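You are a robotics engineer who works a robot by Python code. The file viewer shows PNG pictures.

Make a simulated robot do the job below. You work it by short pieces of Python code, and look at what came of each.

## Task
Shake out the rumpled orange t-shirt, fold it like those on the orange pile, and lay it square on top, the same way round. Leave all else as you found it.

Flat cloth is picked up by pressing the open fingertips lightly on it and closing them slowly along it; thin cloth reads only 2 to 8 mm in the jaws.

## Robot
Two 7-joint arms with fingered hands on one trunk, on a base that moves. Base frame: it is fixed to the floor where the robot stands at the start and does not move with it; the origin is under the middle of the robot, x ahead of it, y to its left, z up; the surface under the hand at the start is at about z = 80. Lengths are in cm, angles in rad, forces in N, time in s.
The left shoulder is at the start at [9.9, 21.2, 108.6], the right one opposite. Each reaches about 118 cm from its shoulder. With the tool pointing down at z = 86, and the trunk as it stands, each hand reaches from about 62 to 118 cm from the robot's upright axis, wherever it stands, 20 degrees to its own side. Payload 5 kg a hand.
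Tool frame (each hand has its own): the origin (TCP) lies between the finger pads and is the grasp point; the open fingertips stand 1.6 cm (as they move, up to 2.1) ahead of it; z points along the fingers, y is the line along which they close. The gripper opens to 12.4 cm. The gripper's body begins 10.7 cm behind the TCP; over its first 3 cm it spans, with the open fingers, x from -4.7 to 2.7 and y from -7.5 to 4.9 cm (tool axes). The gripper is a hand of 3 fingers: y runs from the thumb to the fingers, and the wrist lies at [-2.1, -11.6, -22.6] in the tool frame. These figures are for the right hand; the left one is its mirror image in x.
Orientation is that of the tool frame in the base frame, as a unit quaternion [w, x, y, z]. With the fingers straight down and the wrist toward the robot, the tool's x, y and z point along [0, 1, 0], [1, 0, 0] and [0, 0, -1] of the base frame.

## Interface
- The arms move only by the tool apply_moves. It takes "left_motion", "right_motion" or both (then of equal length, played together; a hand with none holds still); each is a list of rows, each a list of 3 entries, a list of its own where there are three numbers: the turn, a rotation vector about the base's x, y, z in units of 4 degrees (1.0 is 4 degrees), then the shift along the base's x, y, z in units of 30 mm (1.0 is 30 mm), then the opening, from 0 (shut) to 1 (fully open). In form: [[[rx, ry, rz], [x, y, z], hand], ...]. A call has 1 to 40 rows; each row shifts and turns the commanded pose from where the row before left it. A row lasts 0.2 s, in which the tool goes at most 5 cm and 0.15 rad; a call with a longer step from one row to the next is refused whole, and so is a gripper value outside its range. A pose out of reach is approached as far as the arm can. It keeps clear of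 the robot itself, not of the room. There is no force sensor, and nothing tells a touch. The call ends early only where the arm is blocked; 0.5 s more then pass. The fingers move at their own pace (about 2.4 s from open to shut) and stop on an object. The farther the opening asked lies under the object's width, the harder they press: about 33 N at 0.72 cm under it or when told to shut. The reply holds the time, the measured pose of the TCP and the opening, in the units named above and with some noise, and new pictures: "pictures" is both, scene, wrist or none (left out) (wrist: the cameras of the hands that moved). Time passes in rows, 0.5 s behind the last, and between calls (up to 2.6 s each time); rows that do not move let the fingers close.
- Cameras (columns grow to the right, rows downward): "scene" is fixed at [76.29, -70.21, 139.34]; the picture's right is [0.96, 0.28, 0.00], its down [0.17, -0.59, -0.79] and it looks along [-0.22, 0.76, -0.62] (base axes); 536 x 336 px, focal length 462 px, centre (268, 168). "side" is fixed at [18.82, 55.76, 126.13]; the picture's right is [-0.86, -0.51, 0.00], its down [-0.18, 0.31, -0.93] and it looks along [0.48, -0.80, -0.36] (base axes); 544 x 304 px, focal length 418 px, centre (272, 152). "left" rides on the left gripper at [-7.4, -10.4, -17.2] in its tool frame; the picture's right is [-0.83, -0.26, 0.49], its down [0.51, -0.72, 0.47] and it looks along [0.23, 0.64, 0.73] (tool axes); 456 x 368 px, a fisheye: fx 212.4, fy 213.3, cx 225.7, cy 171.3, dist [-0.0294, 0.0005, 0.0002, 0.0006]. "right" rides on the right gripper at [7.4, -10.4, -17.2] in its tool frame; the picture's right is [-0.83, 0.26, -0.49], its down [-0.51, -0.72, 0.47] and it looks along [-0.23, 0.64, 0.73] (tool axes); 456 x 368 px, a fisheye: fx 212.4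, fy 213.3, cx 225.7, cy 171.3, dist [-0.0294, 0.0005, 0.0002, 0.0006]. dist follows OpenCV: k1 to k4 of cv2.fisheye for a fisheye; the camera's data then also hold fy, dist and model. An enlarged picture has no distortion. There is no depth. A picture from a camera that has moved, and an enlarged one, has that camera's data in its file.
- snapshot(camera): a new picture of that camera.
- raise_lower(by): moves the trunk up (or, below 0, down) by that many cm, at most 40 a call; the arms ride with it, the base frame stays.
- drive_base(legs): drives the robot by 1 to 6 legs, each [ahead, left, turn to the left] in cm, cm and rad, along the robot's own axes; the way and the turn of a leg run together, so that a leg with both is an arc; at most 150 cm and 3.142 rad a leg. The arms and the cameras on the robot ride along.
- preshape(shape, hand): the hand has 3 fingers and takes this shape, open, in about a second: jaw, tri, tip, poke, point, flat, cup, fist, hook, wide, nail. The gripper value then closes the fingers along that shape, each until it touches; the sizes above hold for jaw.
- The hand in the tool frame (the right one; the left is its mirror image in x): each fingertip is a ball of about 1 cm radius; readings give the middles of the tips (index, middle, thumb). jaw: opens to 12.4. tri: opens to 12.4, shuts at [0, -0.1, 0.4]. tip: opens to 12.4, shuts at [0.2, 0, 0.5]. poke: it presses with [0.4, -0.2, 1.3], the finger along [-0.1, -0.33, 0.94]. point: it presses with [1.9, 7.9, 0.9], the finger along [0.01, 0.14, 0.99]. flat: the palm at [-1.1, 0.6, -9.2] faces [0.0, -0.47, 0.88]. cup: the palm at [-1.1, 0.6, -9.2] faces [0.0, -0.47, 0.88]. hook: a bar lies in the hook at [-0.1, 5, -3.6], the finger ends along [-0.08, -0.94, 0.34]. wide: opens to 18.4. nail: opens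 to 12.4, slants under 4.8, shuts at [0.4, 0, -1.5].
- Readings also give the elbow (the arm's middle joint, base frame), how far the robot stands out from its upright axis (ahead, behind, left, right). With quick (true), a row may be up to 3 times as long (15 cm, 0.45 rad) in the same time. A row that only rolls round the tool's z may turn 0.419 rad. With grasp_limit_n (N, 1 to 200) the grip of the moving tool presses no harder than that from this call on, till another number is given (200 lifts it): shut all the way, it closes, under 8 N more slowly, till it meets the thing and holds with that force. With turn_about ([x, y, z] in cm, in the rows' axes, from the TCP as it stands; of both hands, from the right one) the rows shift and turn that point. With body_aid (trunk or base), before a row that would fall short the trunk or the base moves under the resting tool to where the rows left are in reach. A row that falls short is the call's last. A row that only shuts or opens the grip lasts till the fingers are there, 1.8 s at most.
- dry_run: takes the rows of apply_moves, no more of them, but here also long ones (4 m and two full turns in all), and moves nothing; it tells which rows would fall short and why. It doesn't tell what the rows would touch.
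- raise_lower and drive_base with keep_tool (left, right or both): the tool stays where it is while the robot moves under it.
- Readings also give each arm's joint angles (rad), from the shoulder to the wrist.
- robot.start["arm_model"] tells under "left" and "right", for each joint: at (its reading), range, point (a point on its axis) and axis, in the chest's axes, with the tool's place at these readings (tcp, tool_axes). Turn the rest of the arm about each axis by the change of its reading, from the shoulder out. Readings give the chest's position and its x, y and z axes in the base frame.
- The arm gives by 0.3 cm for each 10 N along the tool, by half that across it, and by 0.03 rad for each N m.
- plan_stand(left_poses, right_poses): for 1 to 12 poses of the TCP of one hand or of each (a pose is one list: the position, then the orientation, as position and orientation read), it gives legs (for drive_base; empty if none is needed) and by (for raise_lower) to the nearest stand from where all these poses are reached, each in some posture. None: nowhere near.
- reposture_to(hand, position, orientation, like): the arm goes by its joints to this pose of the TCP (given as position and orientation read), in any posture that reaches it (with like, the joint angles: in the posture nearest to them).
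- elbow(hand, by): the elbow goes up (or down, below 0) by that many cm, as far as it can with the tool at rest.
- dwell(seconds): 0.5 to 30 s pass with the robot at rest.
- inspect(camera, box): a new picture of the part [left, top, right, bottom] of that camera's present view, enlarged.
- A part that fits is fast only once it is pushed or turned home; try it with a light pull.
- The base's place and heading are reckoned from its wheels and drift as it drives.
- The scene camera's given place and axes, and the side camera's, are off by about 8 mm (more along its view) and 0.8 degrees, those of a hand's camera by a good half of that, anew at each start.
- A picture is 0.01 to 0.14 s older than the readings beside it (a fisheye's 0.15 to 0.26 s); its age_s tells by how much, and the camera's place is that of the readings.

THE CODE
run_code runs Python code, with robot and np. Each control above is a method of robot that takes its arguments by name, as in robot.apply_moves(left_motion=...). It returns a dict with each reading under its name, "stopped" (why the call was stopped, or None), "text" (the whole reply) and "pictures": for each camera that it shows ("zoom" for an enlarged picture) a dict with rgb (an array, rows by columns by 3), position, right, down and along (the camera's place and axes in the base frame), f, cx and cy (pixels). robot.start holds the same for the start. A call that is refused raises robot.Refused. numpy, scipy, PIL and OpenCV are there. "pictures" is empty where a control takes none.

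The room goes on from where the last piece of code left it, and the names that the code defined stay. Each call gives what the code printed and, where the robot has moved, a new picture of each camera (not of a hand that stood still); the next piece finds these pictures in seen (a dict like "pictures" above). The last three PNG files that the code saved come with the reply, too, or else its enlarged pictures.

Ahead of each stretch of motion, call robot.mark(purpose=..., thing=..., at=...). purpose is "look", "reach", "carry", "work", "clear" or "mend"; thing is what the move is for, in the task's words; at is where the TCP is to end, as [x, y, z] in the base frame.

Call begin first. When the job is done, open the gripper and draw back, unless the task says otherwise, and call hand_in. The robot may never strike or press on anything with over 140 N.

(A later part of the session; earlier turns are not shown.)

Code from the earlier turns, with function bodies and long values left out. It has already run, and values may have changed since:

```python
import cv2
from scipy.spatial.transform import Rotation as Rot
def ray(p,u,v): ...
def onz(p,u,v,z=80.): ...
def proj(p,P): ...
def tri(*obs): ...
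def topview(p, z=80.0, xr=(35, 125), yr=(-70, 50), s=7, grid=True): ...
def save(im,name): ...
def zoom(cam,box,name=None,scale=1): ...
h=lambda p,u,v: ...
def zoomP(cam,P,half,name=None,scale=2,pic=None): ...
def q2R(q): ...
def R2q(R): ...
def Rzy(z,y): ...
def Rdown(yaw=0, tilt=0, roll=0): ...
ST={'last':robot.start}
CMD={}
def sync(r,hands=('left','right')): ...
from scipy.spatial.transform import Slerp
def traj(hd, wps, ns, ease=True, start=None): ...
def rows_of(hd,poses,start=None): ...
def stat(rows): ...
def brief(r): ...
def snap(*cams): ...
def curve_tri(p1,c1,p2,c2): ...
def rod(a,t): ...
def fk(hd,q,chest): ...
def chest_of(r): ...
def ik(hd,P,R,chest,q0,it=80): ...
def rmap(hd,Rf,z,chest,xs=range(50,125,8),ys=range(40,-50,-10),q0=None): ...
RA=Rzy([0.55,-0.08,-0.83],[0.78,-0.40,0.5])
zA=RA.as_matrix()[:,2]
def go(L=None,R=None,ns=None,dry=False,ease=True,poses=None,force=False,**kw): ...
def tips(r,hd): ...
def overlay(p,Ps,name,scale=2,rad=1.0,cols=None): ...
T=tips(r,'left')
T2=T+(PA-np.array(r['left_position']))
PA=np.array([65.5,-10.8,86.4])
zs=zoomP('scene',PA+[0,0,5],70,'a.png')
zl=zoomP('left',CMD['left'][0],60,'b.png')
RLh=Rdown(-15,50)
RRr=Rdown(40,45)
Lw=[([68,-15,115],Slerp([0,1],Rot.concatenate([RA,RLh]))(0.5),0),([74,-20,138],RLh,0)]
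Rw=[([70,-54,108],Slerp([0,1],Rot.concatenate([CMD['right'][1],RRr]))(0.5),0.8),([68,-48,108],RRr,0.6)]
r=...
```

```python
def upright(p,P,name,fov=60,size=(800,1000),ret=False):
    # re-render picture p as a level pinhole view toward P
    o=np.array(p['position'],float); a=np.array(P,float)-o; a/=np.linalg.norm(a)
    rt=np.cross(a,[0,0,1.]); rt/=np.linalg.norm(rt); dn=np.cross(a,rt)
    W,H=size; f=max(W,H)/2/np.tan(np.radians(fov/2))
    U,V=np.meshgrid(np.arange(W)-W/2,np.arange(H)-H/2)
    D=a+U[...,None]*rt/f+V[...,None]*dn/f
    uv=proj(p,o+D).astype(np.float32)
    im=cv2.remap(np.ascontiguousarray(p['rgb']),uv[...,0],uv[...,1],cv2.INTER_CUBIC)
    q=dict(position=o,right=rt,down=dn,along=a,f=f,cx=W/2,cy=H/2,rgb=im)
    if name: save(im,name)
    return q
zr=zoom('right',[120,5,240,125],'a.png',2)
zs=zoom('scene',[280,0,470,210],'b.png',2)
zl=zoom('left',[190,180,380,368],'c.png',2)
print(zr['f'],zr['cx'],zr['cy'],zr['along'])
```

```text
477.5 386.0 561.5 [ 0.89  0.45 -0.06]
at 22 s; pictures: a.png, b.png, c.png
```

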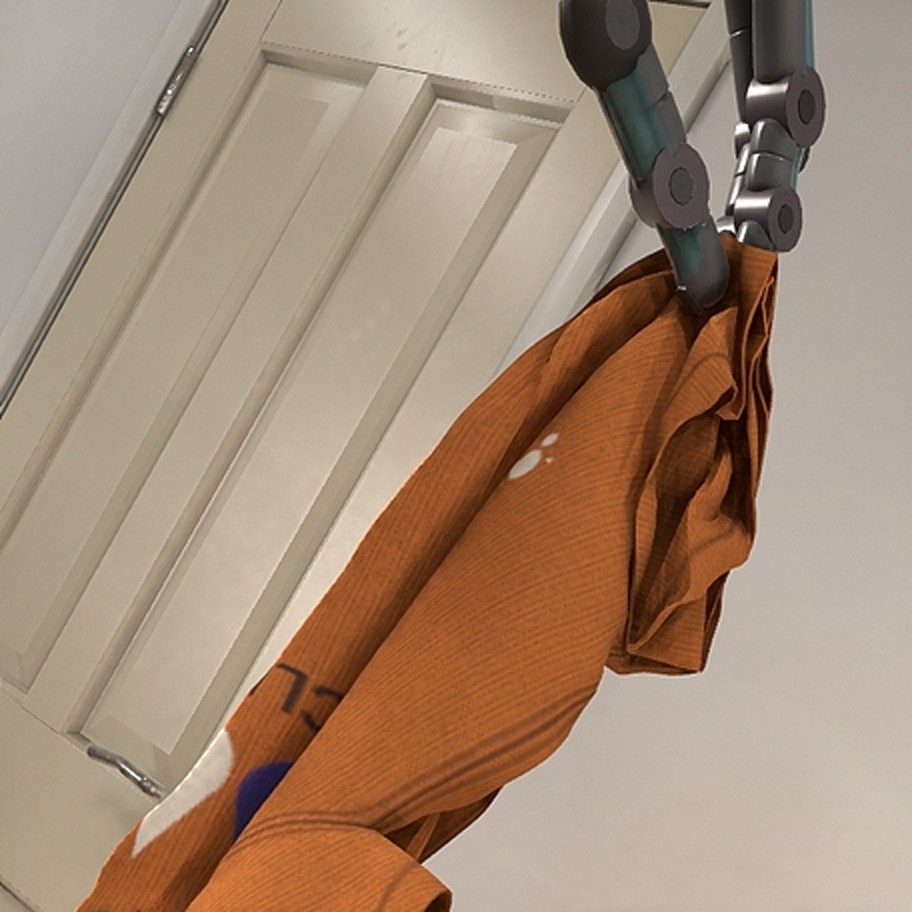

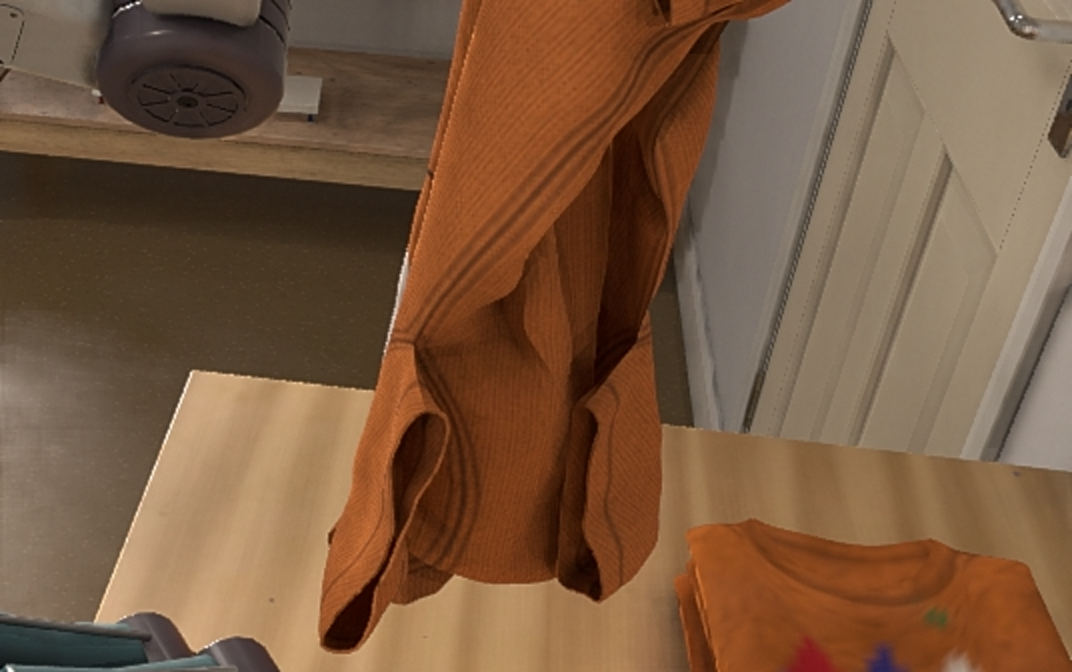

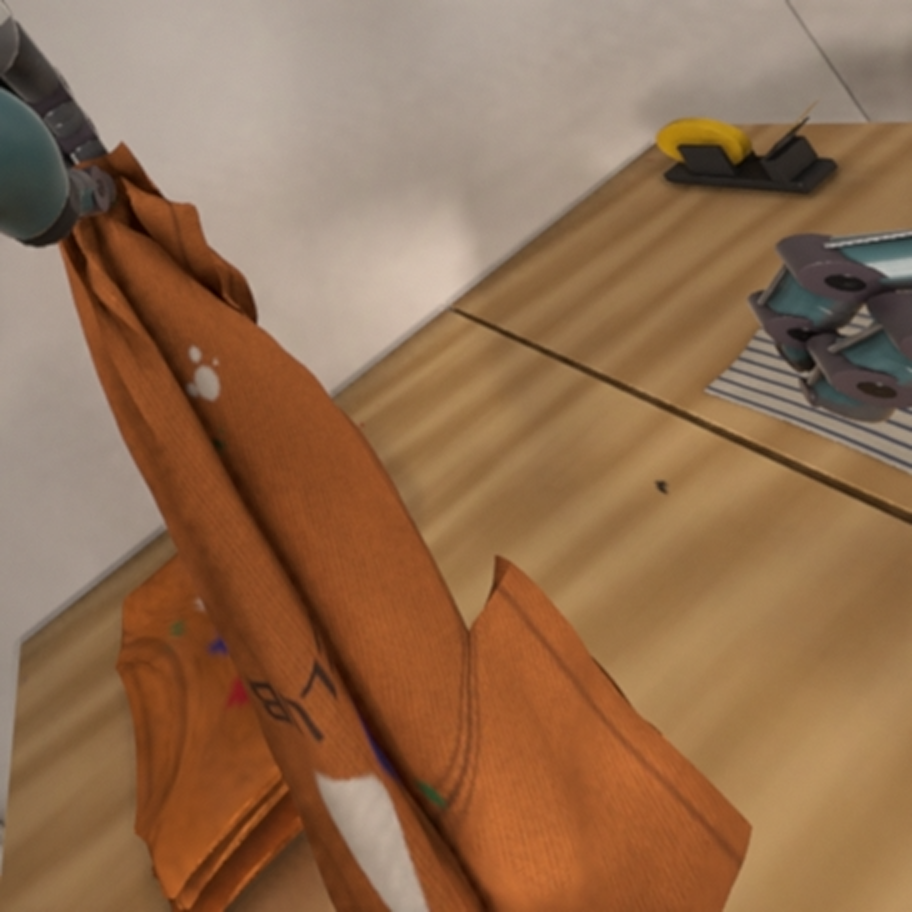

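```python
S2=snap()
zr2=zoom('right',[70,85,180,195],'a.png',2)
zr3=zoom('right',[180,15,245,85],'b.png',2)
zs2=zoom('scene',[350,0,460,60],'c.png',2)
```

```text
at 22 s; pictures: a.png, b.png, c.png
```

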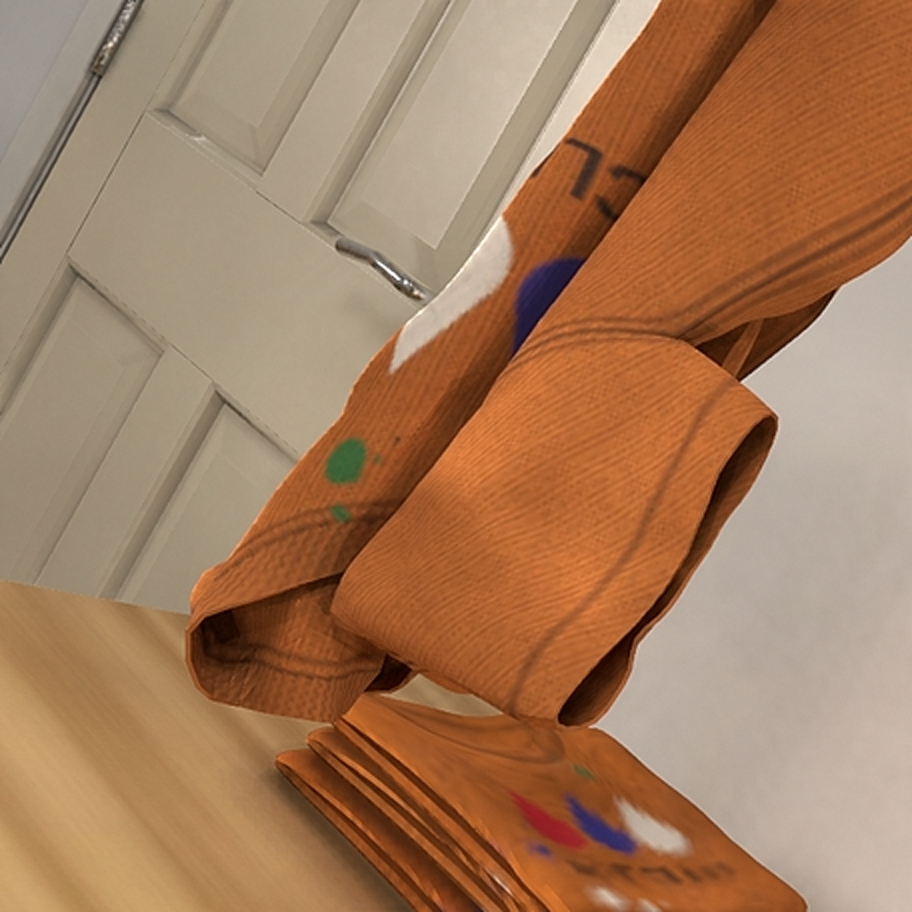

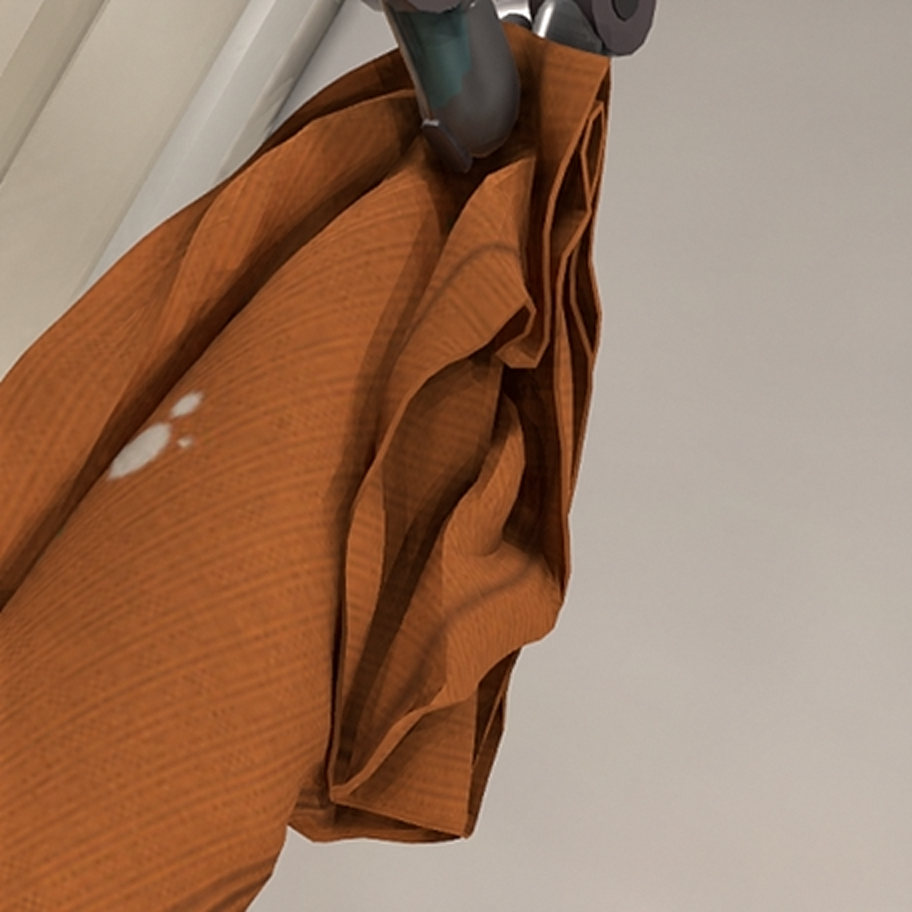

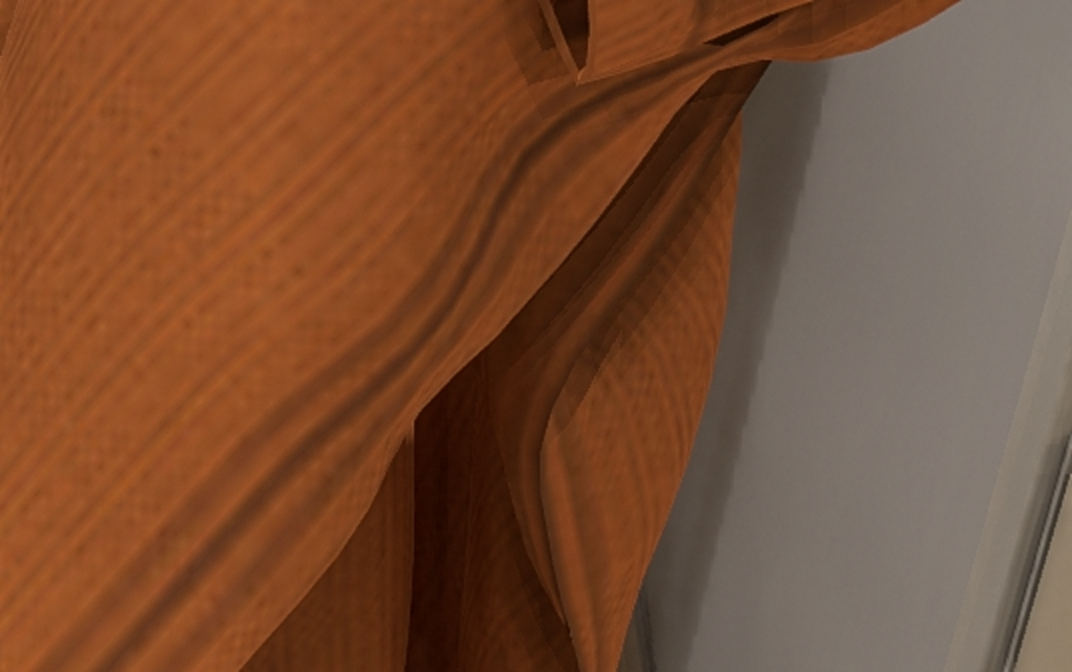

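```python
pts={
'N':[h(zr3,333,797),h(zs2,580,80)],
'N b':[h(zr,632,650),h(zs,667,24)],
'armpit':[h(zr2,683,340),h(zs,415,342),h(zl,470,630)],
'cuff top':[h(zr2,776,416),h(zs,440,412),h(zl,500,556)],
'cuff low':[h(zr2,565,722),h(zs,328,648),h(zl,750,828)],
'white':[h(zr3,145,447),h(zl,205,382)],
}
for k,v in pts.items(): print(k,*tri(*v))
for nm,(u,v) in {'F?':(467,835),'mid':(555,610),'fold':(530,330)}.items():
    o,d=ray(zr3,u/2,v/2); print(nm,[o+d*t for t in (24,27,30,33)])
print(S2['right']['position'])
```

```text
N [ 77.   -23.48 123.8 ] [0.17, 0.17]
N b [ 76.99 -23.61 123.88] [0.2, 0.2]
armpit [ 70.51 -24.29 112.21] [0.21, 0.21, 0.09]
cuff top [ 72.   -27.63 111.74] [0.08, 0.16, 0.16]
cuff low [ 69.12 -29.74 102.  ] [0.23, 0.23, 0.19]
white [ 71.87 -19.68 126.72] [0.03, 0.03]
F? [array([ 65.06, -38.94, 119.39]), array([ 67.15, -36.94, 120.19]), array([ 69.24, -34.94, 120.99]), array([ 71.33, -32.94, 121.79])]
mid [array([ 64.16, -39.17, 121.81]), array([ 66.13, -37.2 , 122.91]), array([ 68.11, -35.23, 124.02]), array([ 70.08, -33.26, 125.12])]
fold [array([ 62.36, -38.58, 123.58]), array([ 64.11, -36.53, 124.91]), array([ 65.86, -34.49, 126.23]), array([ 67.61, -32.44, 127.56])]
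[ 48.36 -54.93 112.97]
at 22 s; pictures: none, as the robot has not moved
```

```python
RN=Rzy([0.75,0.64,-0.12],[0.66,-0.75,0]); zN=RN.as_matrix()[:,2]
Lw=[([80,-20,132],RLh,0)]
Nn=np.array([83,-23.5,118.5])
Rw=[(Nn-9*zN+[0,-1,0],RN,0.35)]
if go(L=Lw,R=Rw,ns=[12],dry=True):
    robot.mark(purpose='reach',thing='hem corner of the hanging t-shirt',at=list(Nn))
    r=go(L=Lw,R=Rw,ns=[12])
```

```text
{'left': (12, 1.05, 0.0), 'right': (12, 2.81, 0.139)}
right hand would fall short: row 2, 3, 4, 5, 6, 7, 8, 9, 10, 11, 12 (row 2: joint 1, 3, 5 at its end (1 is at the shoulder); short by 0.7 cm and 0.087 rad; another posture of the arm reaches the last pose; with body_aid the robot looks for a place from which the rows are in reach)
left fingertips at the last pose, as now bent (base frame): [[81.0, -20.6, 132.7], [81.1, -18.6, 132.5], [79.5, -19.9, 131.4]]
right fingertips at the last pose, as now bent (base frame): [[79.7, -33.6, 120.5], [79.5, -33.8, 118.2], [73.4, -26.5, 119.7]]
at 22 s; pictures: scene, side
```

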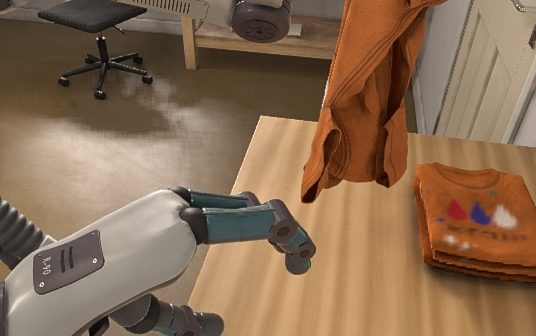

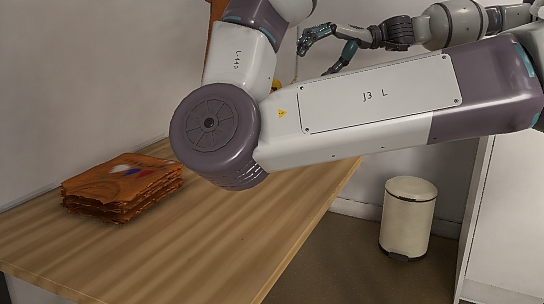

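```python
ch=chest_of(ST['last']); q0=np.array(ST['last']['right_joint angles'])
Ppre=np.array([77,-23.5,124.3])-13*zN+[3,-3,-3]
for Pp in (Nn-9*zN+[0,-1,0], Nn):
  for seed in ([1.2,0.8,-0.5,2.3,0.5,-1.0,0.5],[1.2,0.8,-0.5,2.3,-0.5,-1.0,-0.5],[1.2,0.5,-0.3,2.3,-1.5,-0.5,0.0],[1.2,0.8,-0.5,2.3,-2,1.0,-2]):
    q,e,pts=ik('right',Pp,RN,ch,seed); print(Pp,q,round(e,4),'elb',pts[3],'wr',pts[5])
print(q0)
```

```text
[ 76.2  -30.3  119.59] [ 0.91 -0.01 -0.11  2.39 -0.16 -1.34  1.58] 0.0002 elb [ 34.22 -41.42  79.69] wr [ 51.47 -36.21 120.17]
[ 76.2  -30.3  119.59] [ 0.91 -0.4   0.08  2.39 -0.17 -1.27  1.16] 0.0002 elb [ 30.63 -24.42  82.87] wr [ 51.47 -36.2  120.16]
[ 76.2  -30.3  119.59] [ 2.93  0.6  -2.57  2.39 -2.86  1.37  0.64] 0.0713 elb [ 43.25 -67.11 150.91] wr [ 51.18 -34.46 122.01]
[ 76.2  -30.3  119.59] [ 2.93  0.6  -2.57  2.39 -2.86  1.37  0.64] 0.0713 elb [ 43.25 -67.11 150.91] wr [ 51.18 -34.46 122.01]
[ 83.  -23.5 118.5] [ 0.97 -0.14 -0.17  2.18 -0.29 -1.2   1.58] 0.0002 elb [ 35.53 -34.96  81.45] wr [ 58.27 -29.41 119.08]
[ 83.  -23.5 118.5] [ 0.94 -0.4  -0.01  2.18 -0.29 -1.12  1.28] 0.0 elb [ 31.98 -23.89  83.83] wr [ 58.27 -29.41 119.08]
[ 83.  -23.5 118.5] [ 2.85  0.4  -2.57  2.18 -2.86  1.3   0.76] 0.0241 elb [ 47.75 -57.96 151.28] wr [ 58.14 -28.76 119.62]
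[ 83.  -23.5 118.5] [ 2.85  0.4  -2.57  2.18 -2.86  1.3   0.76] 0.0241 elb [ 47.75 -57.96 151.28] wr [ 58.14 -28.76 119.62]
[ 2.12  1.66 -1.78  2.3  -2.88  0.07 -1.94]
at 22 s; pictures: none, as the robot has not moved
```

```python
RLh2=Rdown(-75,50)
Lw=[([78,-20,132],RLh2,0)]
if go(L=Lw,ns=[10],dry=True):
    robot.mark(purpose='work',thing='turn the hanging t-shirt so that its hem corner faces the right hand',at=[78,-20,132])
    r=go(L=Lw,ns=[10])
    S3=snap()
    zr=zoom('right',[140,30,240,130],'a.png',2)
    zs=zoom('scene',[290,0,450,110],'b.png',2)
    zl=zoom('left',[190,170,330,320],'c.png',2)
```

```text
{'left': (10, 1.07, 0.105)}
every row is in reach
{'left': (10, 1.07, 0.105)}
t 24.9 stopped None
  left [ 77.76 -19.89 132.  ] z [ 0.2  -0.74 -0.64] y [ 0.16 -0.62  0.77] gap 0.0 q [ 1.59  0.36 -0.39  1.64  1.76 -1.15 -0.49] elb [ 47.51  16.93 104.02]
  right [ 67.97 -48.07 108.16] z [ 0.55  0.45 -0.71] y [0.54 0.45 0.71] gap 7.55 q [ 2.15  1.66 -1.8   2.3  -2.88  0.07 -1.94] elb [ 16.63 -92.42 121.2 ]
at 26 s; pictures: scene, left, side, a.png, b.png, c.png
```

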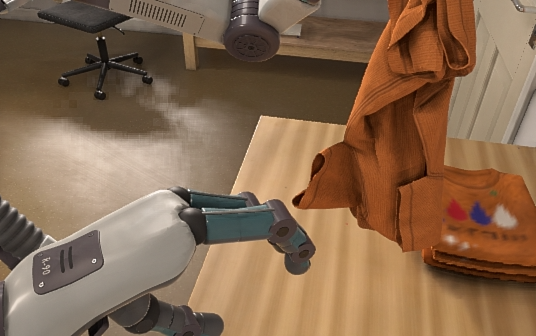

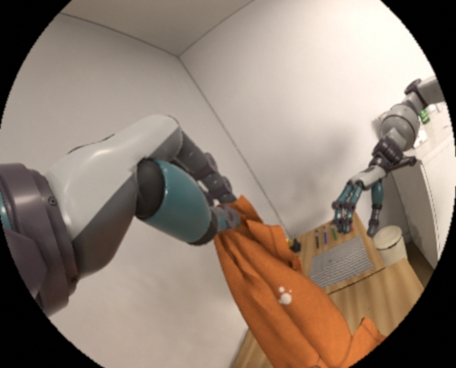

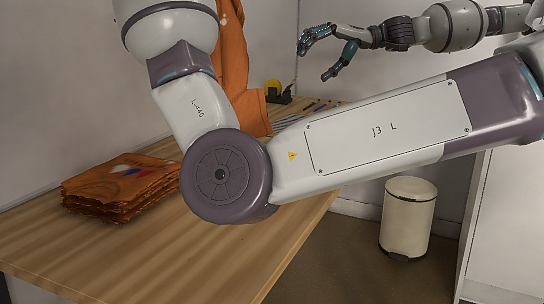

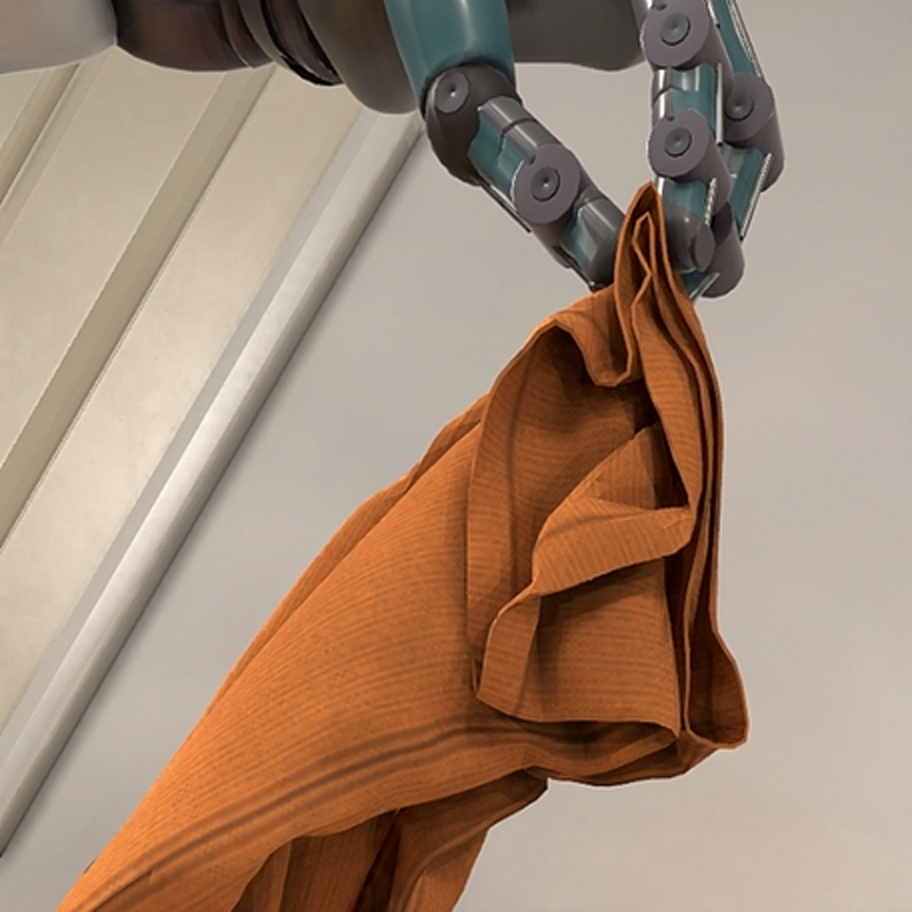

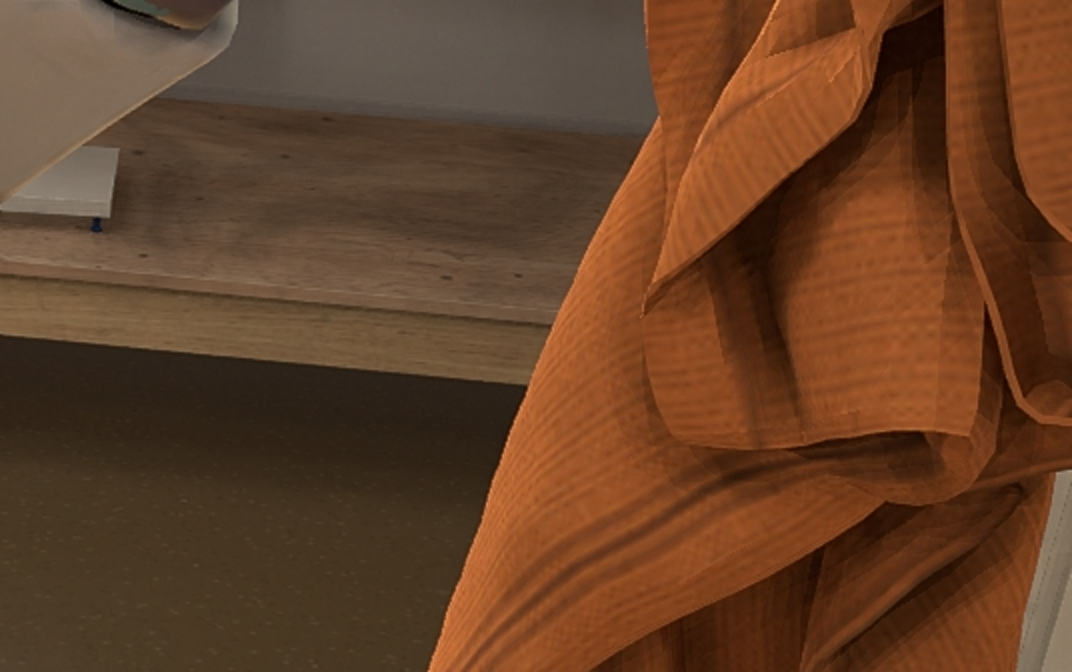

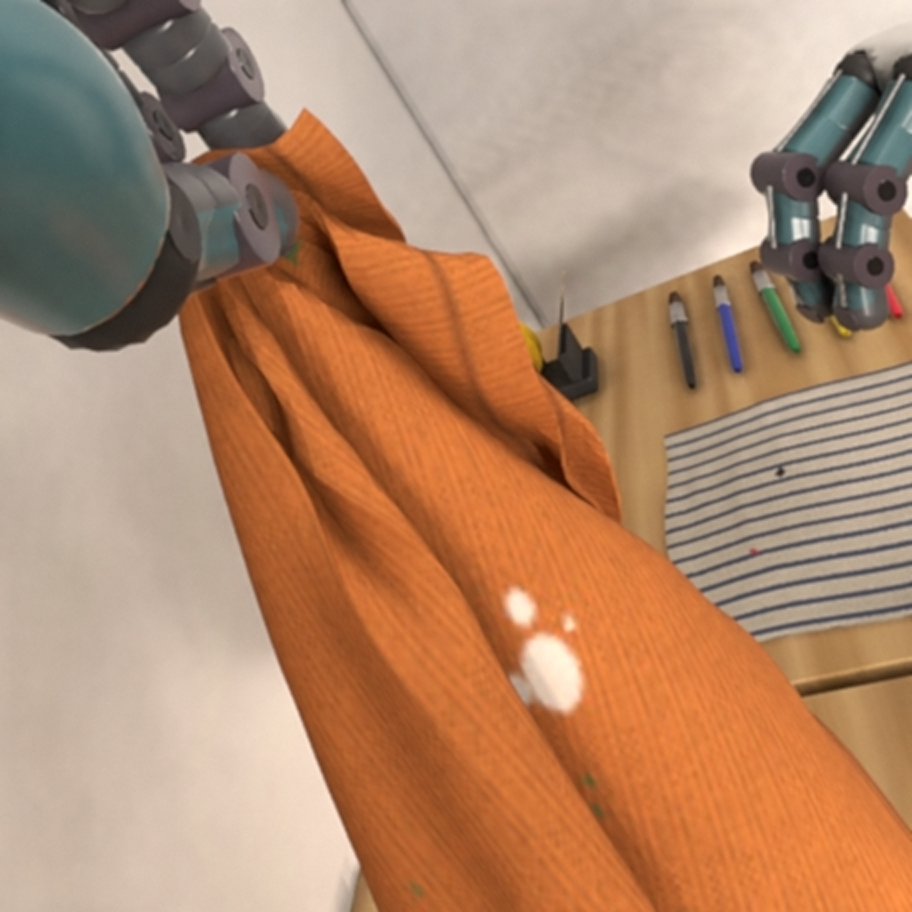

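```python
zs=zoom('scene',[385,0,500,100],'b.png',2)
zr=zoom('right',[195,70,240,120],'a.png',2)
print(robot.snapshot(camera='left')['text'])
```

```text
taken
at 26 s; pictures: b.png, a.png
```

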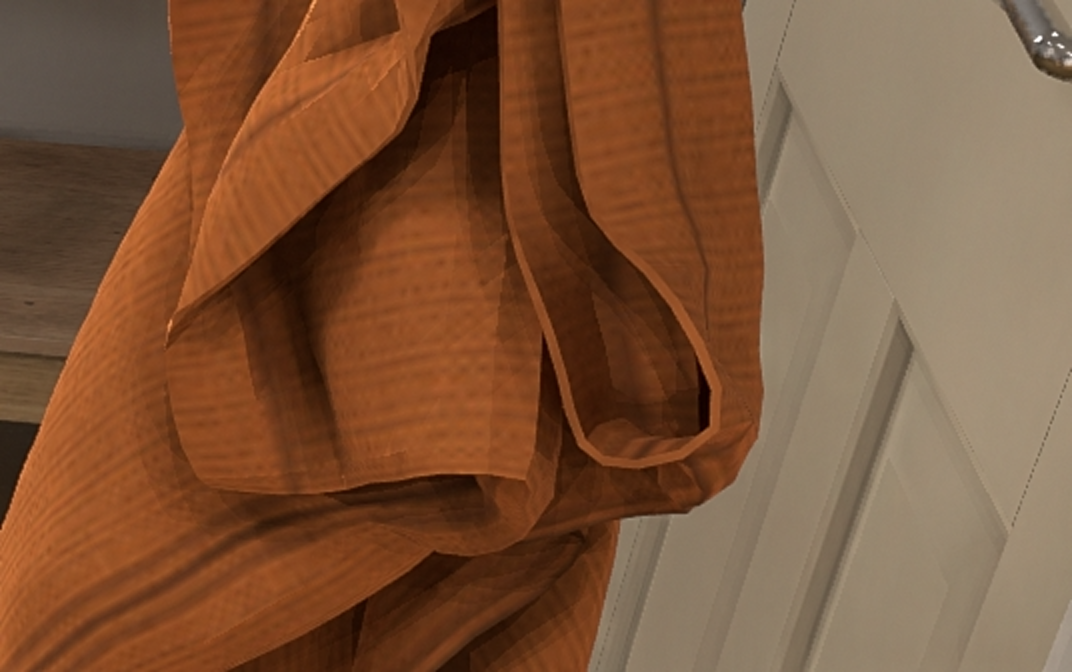

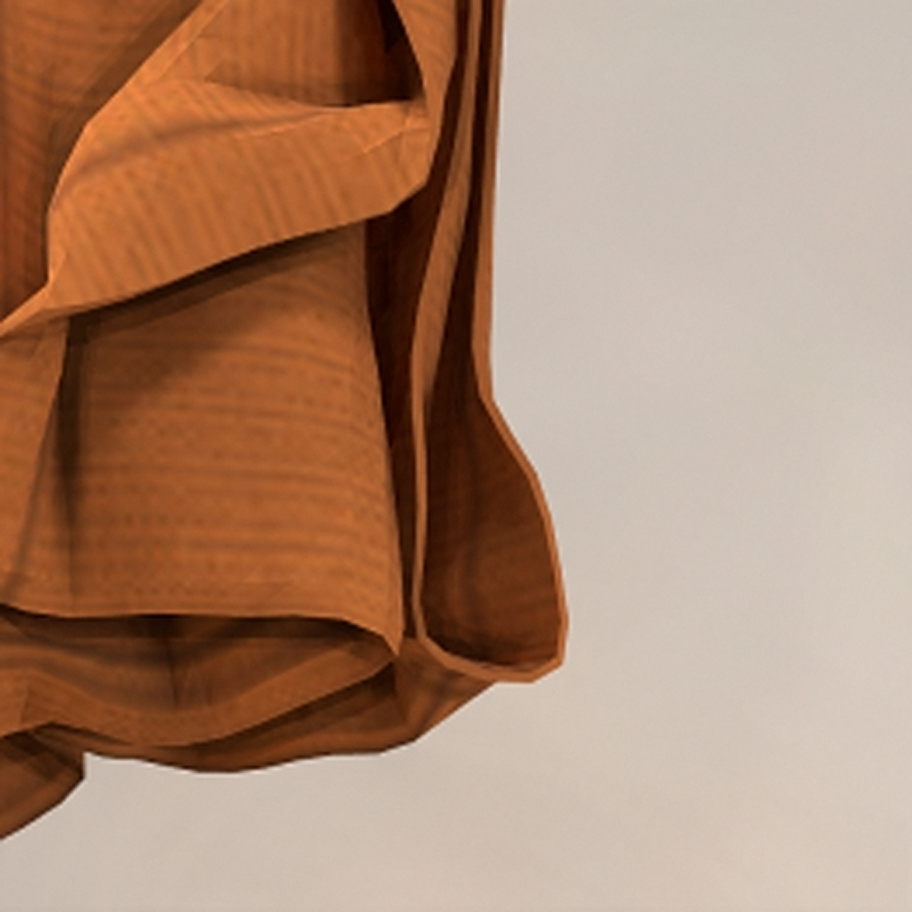

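```python
pts={
'F seam':[h(zr,490,675),h(zs,655,462)],
'F inner':[h(zr,420,635),h(zs,583,445)],
'F outer':[h(zr,563,655),h(zs,716,420)],
'outer up':[h(zr,487,390),h(zs,587,212)],
'N fold':[h(zr,398,650),h(zs,527,480)],
'N bulge':[h(zr,395,208),h(zs,400,135)],
}
for k,v in pts.items(): print(k,*tri(*v))
curve_tri(zs,[(500,30),(503,180),(540,310),(583,445)],zr,[(470,0),(450,170),(416,330),(415,500),(420,635),(490,675)])
curve_tri(zs,[(562,30),(580,190),(650,280),(716,400)],zr,[(500,0),(485,200),(485,380),(535,480),(565,620),(540,680)])
```

```text
F seam [ 82.18 -28.88 120.77] [0.04, 0.04]
F inner [ 81.3  -28.31 120.63] [0.05, 0.05]
F outer [ 82.74 -29.23 121.57] [0.08, 0.08]
outer up [ 80.7  -27.69 123.56] [0.08, 0.08]
N fold [ 80.67 -28.66 120.2 ] [0.04, 0.04]
N bulge [ 78.17 -27.27 124.2 ] [0.06, 0.06]
(500, 30) [ 79.13 -26.64 125.53] [0.0, 0.0]
(503, 180) [ 79.56 -27.16 123.75] [0.0, 0.0]
(540, 310) [ 80.38 -27.66 122.22] [0.0, 0.0]
(583, 445) [ 81.27 -28.3  120.68] [0.0, 0.0]
(562, 30) [ 79.9  -26.68 125.61] [0.0, 0.0]
(580, 190) [ 80.51 -27.55 123.86] [0.0, 0.0]
(650, 280) [ 81.56 -28.3  123.05] [0.0, 0.0]
(716, 400) [ 82.64 -29.11 121.86] [0.0, 0.0]
at 26 s; pictures: none, as the robot has not moved
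```

```python
dF=np.array([0.56,0.82,-0.1]); RF=Rzy(dF,[0.84,-0.54,0]); xF,yF,zF=RF.as_matrix().T
TH=np.array([81.75,-28.5,121.9])+1.8*zF
PF=TH+2.55*yF-0.4*zF; Ppre=PF-13*zF
ch=chest_of(ST['last']); q0=np.array(ST['last']['right_joint angles'])
print(PF,Ppre)
for seed in ([1.4,0.6,-0.5,2.3,0.5,-1.0,2.0],[1.6,1.0,-0.6,2.3,0.8,-1.0,2.4],[1.2,0.3,-0.3,2.3,0.3,-1.0,1.8]):
    q,e,pts=ik('right',Ppre,RF,ch,seed); q2,e2,p2=ik('right',PF,RF,ch,q); print(q,round(e,4),'elb',pts[3],'wr',pts[5],q2,round(e2,4))
q,e,pts=ik('right',Ppre,RF,ch,[1.4,0.6,-0.5,2.3,0.5,-1.0,2.0])
for s in np.linspace(0,1,11):
    P,Rt,pts,_=fk('right',q0+(q-q0)*s,ch); print(round(s,1),P,'elb',pts[3],'wr',pts[5])
```

```text
[ 84.64 -28.79 121.77] [ 77.35 -39.47 123.07]
[ 0.99  0.91 -0.2   2.32  0.46 -0.97  2.17] 0.0006 elb [ 33.09 -80.04  97.16] wr [ 55.02 -51.65 123.18] [ 1.21  0.66 -0.46  2.14  0.27 -1.03  2.15] 0.0
[ 1.21  1.19 -0.55  2.32  0.34 -0.84  2.54] 0.0002 elb [ 31.74 -86.61 109.04] wr [ 55.02 -51.66 123.17] [ 1.36  0.83 -0.7   2.14  0.23 -0.97  2.41] 0.0
[ 0.94  0.6  -0.01  2.32  0.52 -1.12  1.83] 0.0001 elb [ 34.96 -69.56  87.95] wr [ 55.02 -51.66 123.17] [ 1.11  0.43 -0.25  2.14  0.28 -1.1   1.87] 0.0
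0.0 [ 67.95 -48.1  108.26] elb [ 16.36 -92.65 121.19] wr [ 50.73 -65.19 115.89]
0.1 [ 65.19 -40.51 114.43] elb [ 19.96 -92.19 121.71] wr [ 52.34 -62.2  117.77]
0.2 [ 63.59 -35.88 122.66] elb [ 23.49 -91.45 121.39] wr [ 53.62 -59.03 119.28]
0.3 [ 64.22 -34.72 130.62] elb [ 26.78 -90.48 120.27] wr [ 54.54 -55.95 120.5 ]
0.4 [ 67.14 -36.08 136.02] elb [ 29.68 -89.32 118.4 ] wr [ 55.13 -53.18 121.53]
0.5 [ 71.31 -38.22 137.68] elb [ 32.08 -88.   115.85] wr [ 55.44 -50.92 122.39]
0.6 [ 75.19 -39.63 136.02] elb [ 33.84 -86.56 112.73] wr [ 55.56 -49.35 123.1 ]
0.7 [ 77.66 -39.79 132.6 ] elb [ 34.88 -85.02 109.17] wr [ 55.56 -48.59 123.62]
0.8 [ 78.5  -39.21 129.02] elb [ 35.12 -83.41 105.29] wr [ 55.48 -48.71 123.87]
0.9 [ 78.22 -38.9  125.96] elb [ 34.53 -81.74 101.24] wr [ 55.32 -49.74 123.76]
1.0 [ 77.34 -39.46 123.07] elb [ 33.09 -80.04  97.16] wr [ 55.02 -51.65 123.18]
at 26 s; pictures: none, as the robot has not moved
```

```python
robot.mark(purpose='reach',thing='hem corner of the hanging t-shirt',at=list(PF))
r=robot.reposture_to(hand='right',position=[float(x) for x in Ppre],orientation=R2q(RF),like=[1.1,0.8,-0.3,2.32,0.4,-1.0,2.1])
sync(r,('right',)); brief(r)
r=go(R=[(PF-5*zF,RF,0.25)],ns=[5])
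T=tips(r,'right'); T2=T+(PF-np.array(r['right_position']))
zs=zoom('scene',[400,0,520,110]); overlay(zs,list(T)+list(T2),'a.png')
zr=zoomP('right',PF,50); overlay(zr,list(T)+list(T2),'b.png')
```

```text
t 32.7 stopped None
  left [ 77.78 -19.89 131.99] z [ 0.2  -0.74 -0.64] y [ 0.16 -0.62  0.77] gap 0.0 q [ 1.59  0.36 -0.39  1.64  1.76 -1.15 -0.49] elb [ 47.51  16.93 104.02]
  right [ 77.4  -39.49 123.26] z [ 0.56  0.82 -0.1 ] y [ 0.83 -0.56  0.01] gap 7.54 q [ 1.48  1.29 -0.89  2.32  0.26 -0.79  2.74] elb [ 31.51 -88.22 115.04]
{'right': (5, 2.37, 0.001)}
t 34.8 stopped None
  left [ 77.76 -19.9  131.98] z [ 0.2  -0.74 -0.64] y [ 0.16 -0.62  0.77] gap 0.0 q [ 1.59  0.36 -0.39  1.64  1.76 -1.15 -0.49] elb [ 47.51  16.93 104.02]
  right [ 81.86 -32.93 122.12] z [ 0.56  0.82 -0.11] y [ 0.83 -0.56  0.  ] gap 3.52 q [ 1.55  1.08 -0.96  2.22  0.22 -0.9   2.67] elb [ 39.4  -83.05 111.42]
at 37 s; pictures: scene, right, side, a.png, b.png
```

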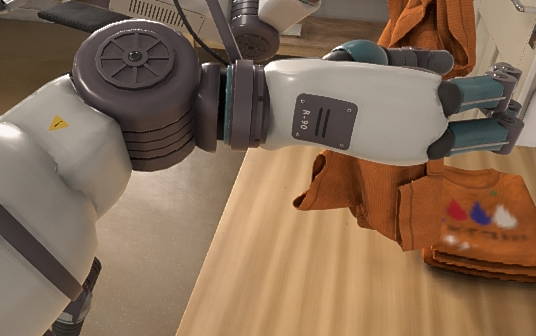

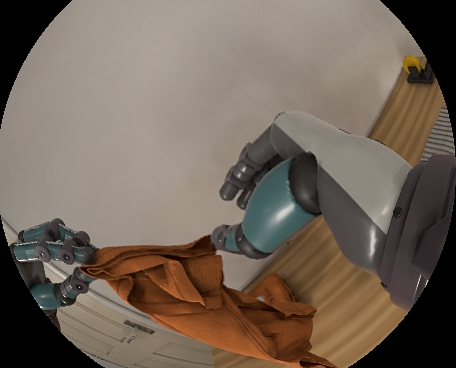

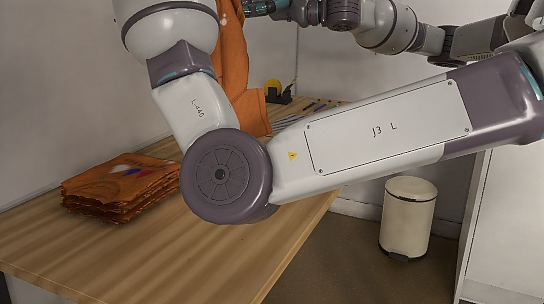

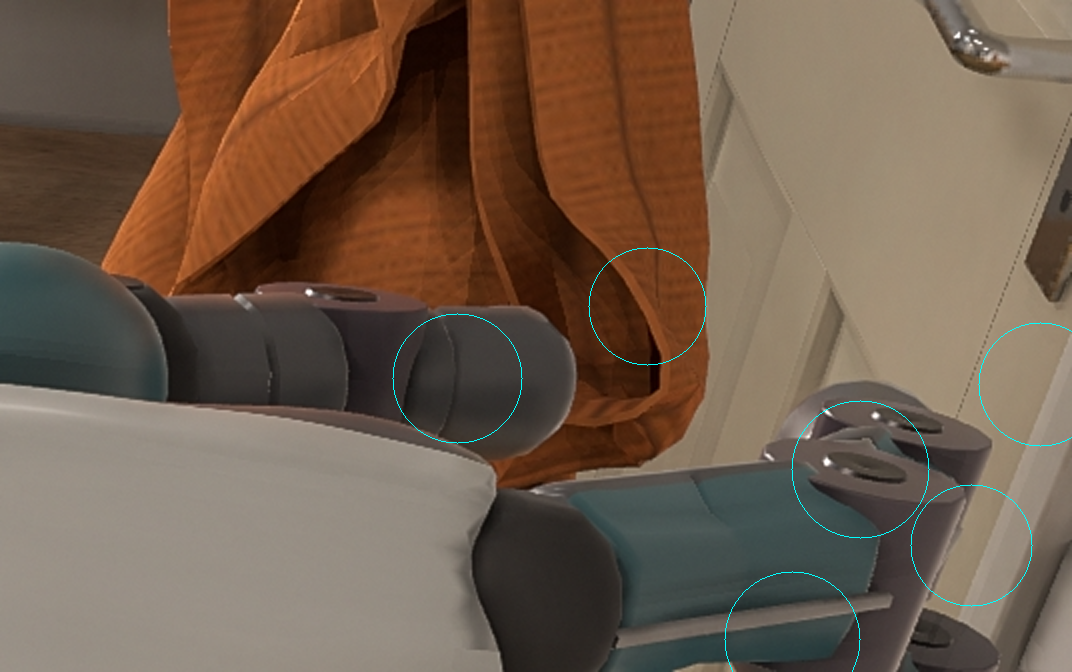

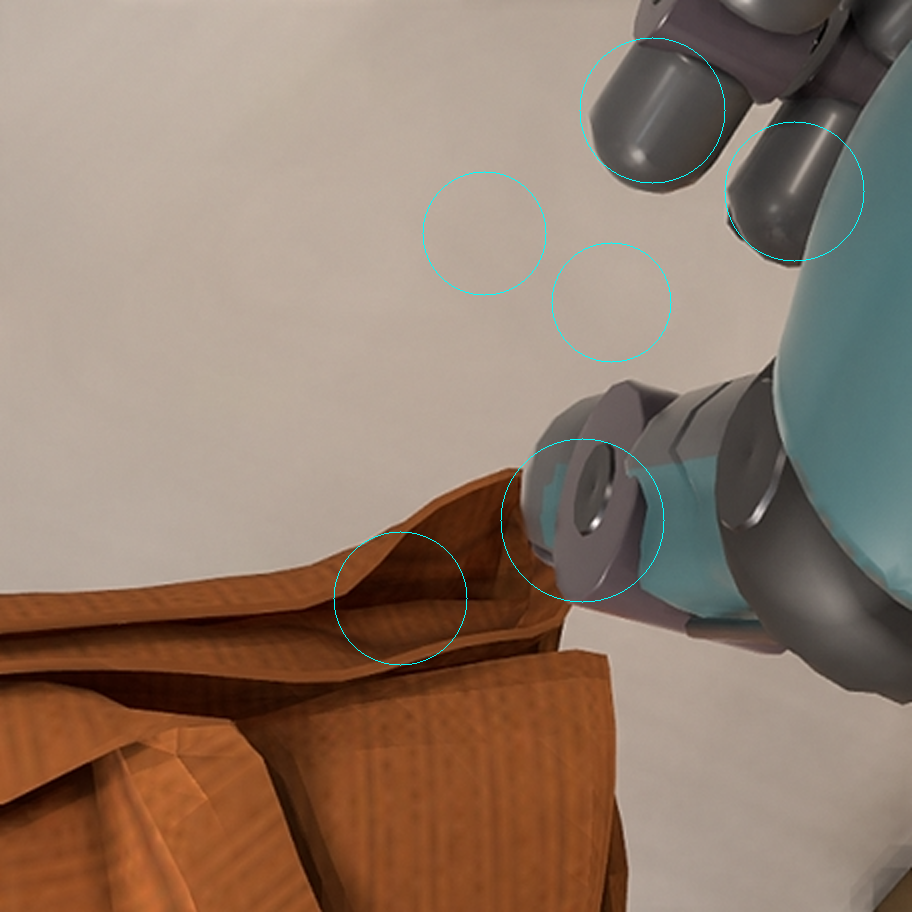

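```python
print(tri(h(zr,607,655),(S3['scene'],385+0,0)) if False else '')
PF2=PF-0.35*yF+0.2*zF+np.array([0,0,-0.2])
r=go(R=[(PF2,RF,0.25),(PF2-0.5*yF,RF,0.0),(None,None,0.0)],ns=[5,5,2])
zs=zoom('scene',[400,0,520,110],'a.png',2)
zr=zoomP('right',PF2,50,'b.png')
```

```text
{'right': (12, 1.53, 0.0)}
t 41.5 stopped None
  left [ 77.77 -19.91 131.99] z [ 0.2  -0.74 -0.64] y [ 0.16 -0.62  0.77] gap 0.0 q [ 1.59  0.36 -0.39  1.64  1.76 -1.15 -0.49] elb [ 47.51  16.93 104.02]
  right [ 84.1  -28.08 121.35] z [ 0.56  0.82 -0.1 ] y [ 0.83 -0.56  0.  ] gap 0.0 q [ 1.57  0.95 -0.98  2.16  0.18 -0.95  2.65] elb [ 43.78 -78.79 109.  ]
at 43 s; pictures: scene, right, side, a.png, b.png
```

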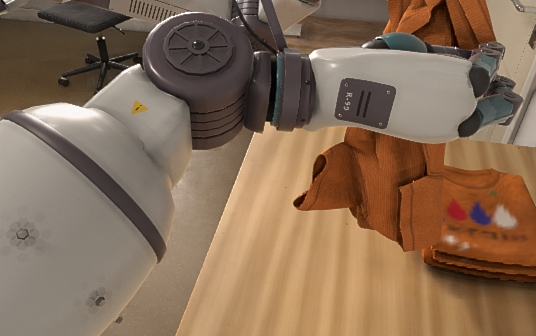

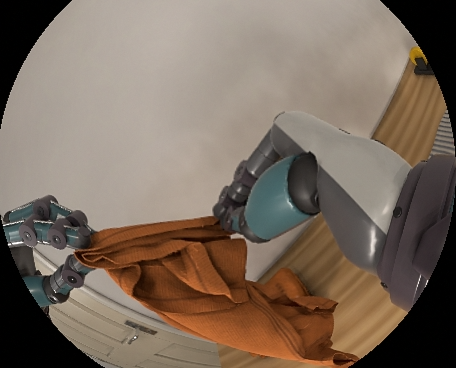

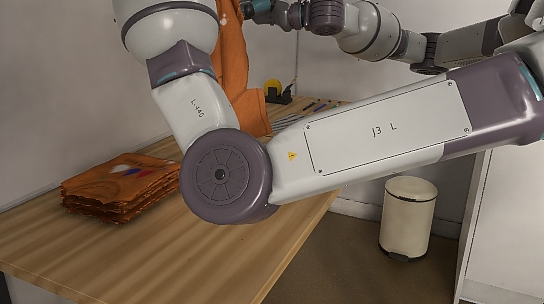

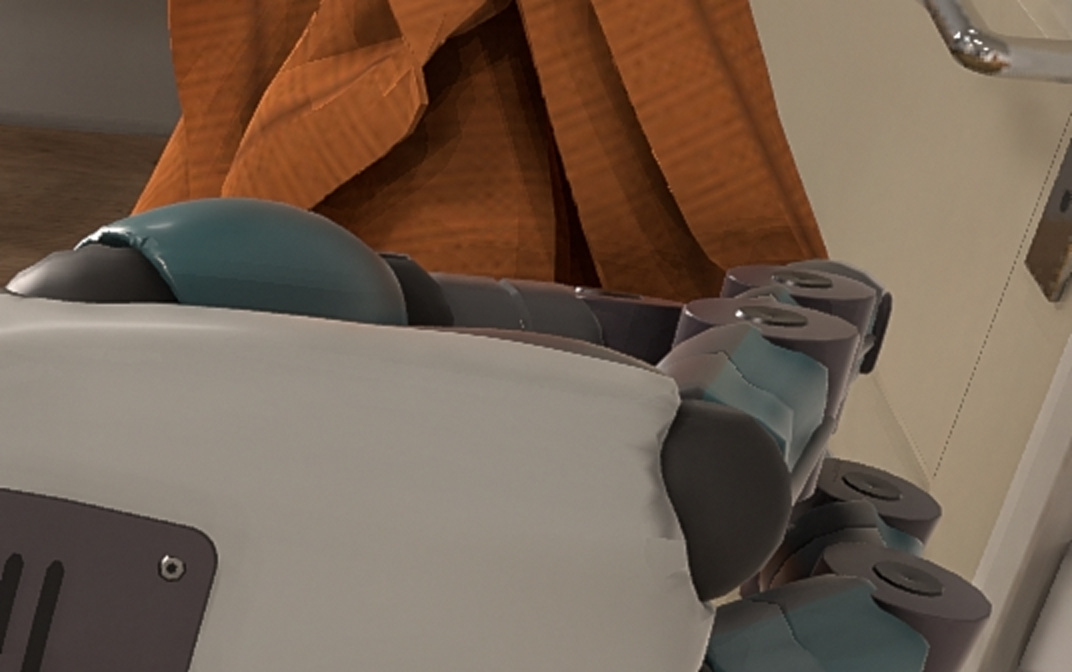

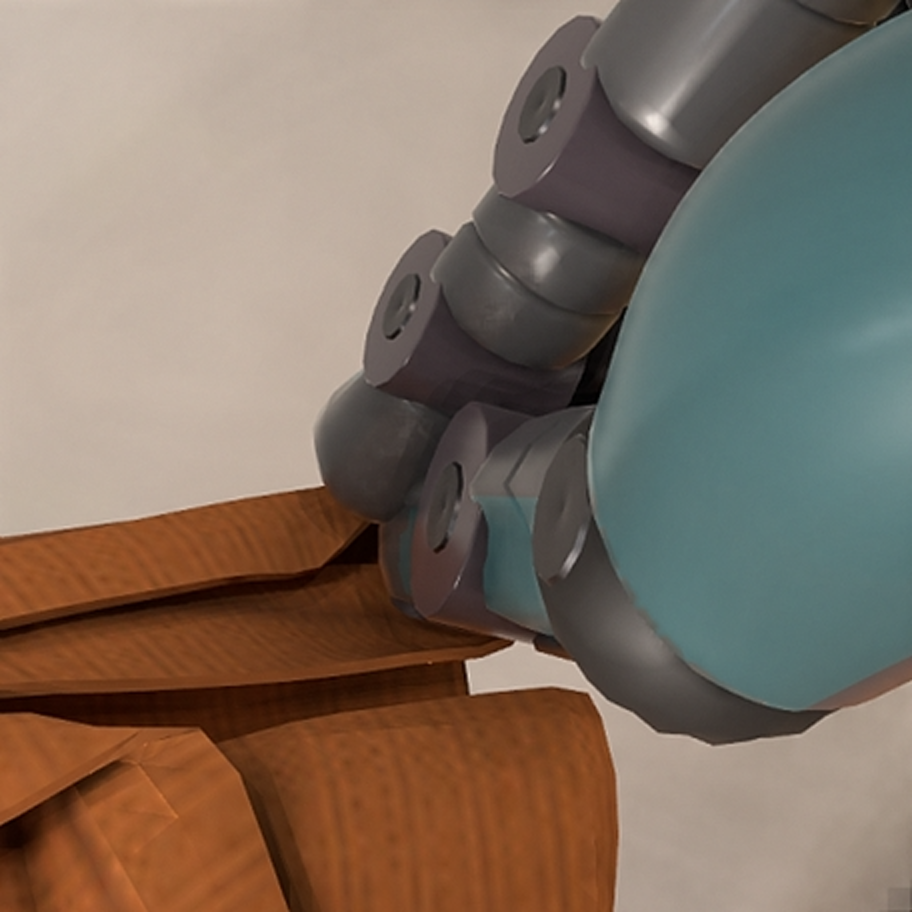

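```python
RRh=Rdown(20,45)
Lw=[([78,-25,131.5],Rdown(-60,50),0)]
Rw=[([81,-37,139],RRh,0)]
if go(L=Lw,R=Rw,ns=[13],dry=True):
    robot.mark(purpose='work',thing='hang the t-shirt from its hem corner',at=[81,-37,139])
    r=go(L=Lw,R=Rw,ns=[13])
    zr=zoomP('right',CMD['right'][0],70,'a.png')
    zl=zoomP('left',CMD['left'][0]+[1,-5,2],80,'b.png')
```

```text
{'left': (13, 0.58, 0.02), 'right': (13, 2.28, 0.116)}
every row is in reach
{'left': (13, 0.58, 0.02), 'right': (13, 2.28, 0.116)}
t 46.4 stopped None
  left [ 77.98 -24.9  131.6 ] z [ 0.39 -0.67 -0.64] y [ 0.32 -0.55  0.77] gap 0.0 q [ 1.58  0.38 -0.5   1.83  1.37 -0.95 -0.13] elb [ 46.72  18.   103.58]
  right [ 80.87 -36.8  138.62] z [ 0.67  0.24 -0.71] y [0.67 0.24 0.71] gap 0.0 q [ 2.31  1.1  -1.27  2.08  0.84 -0.97  0.98] elb [ 40.66 -82.85 128.7 ]
at 48 s; pictures: scene, right, left, side, a.png, b.png
```

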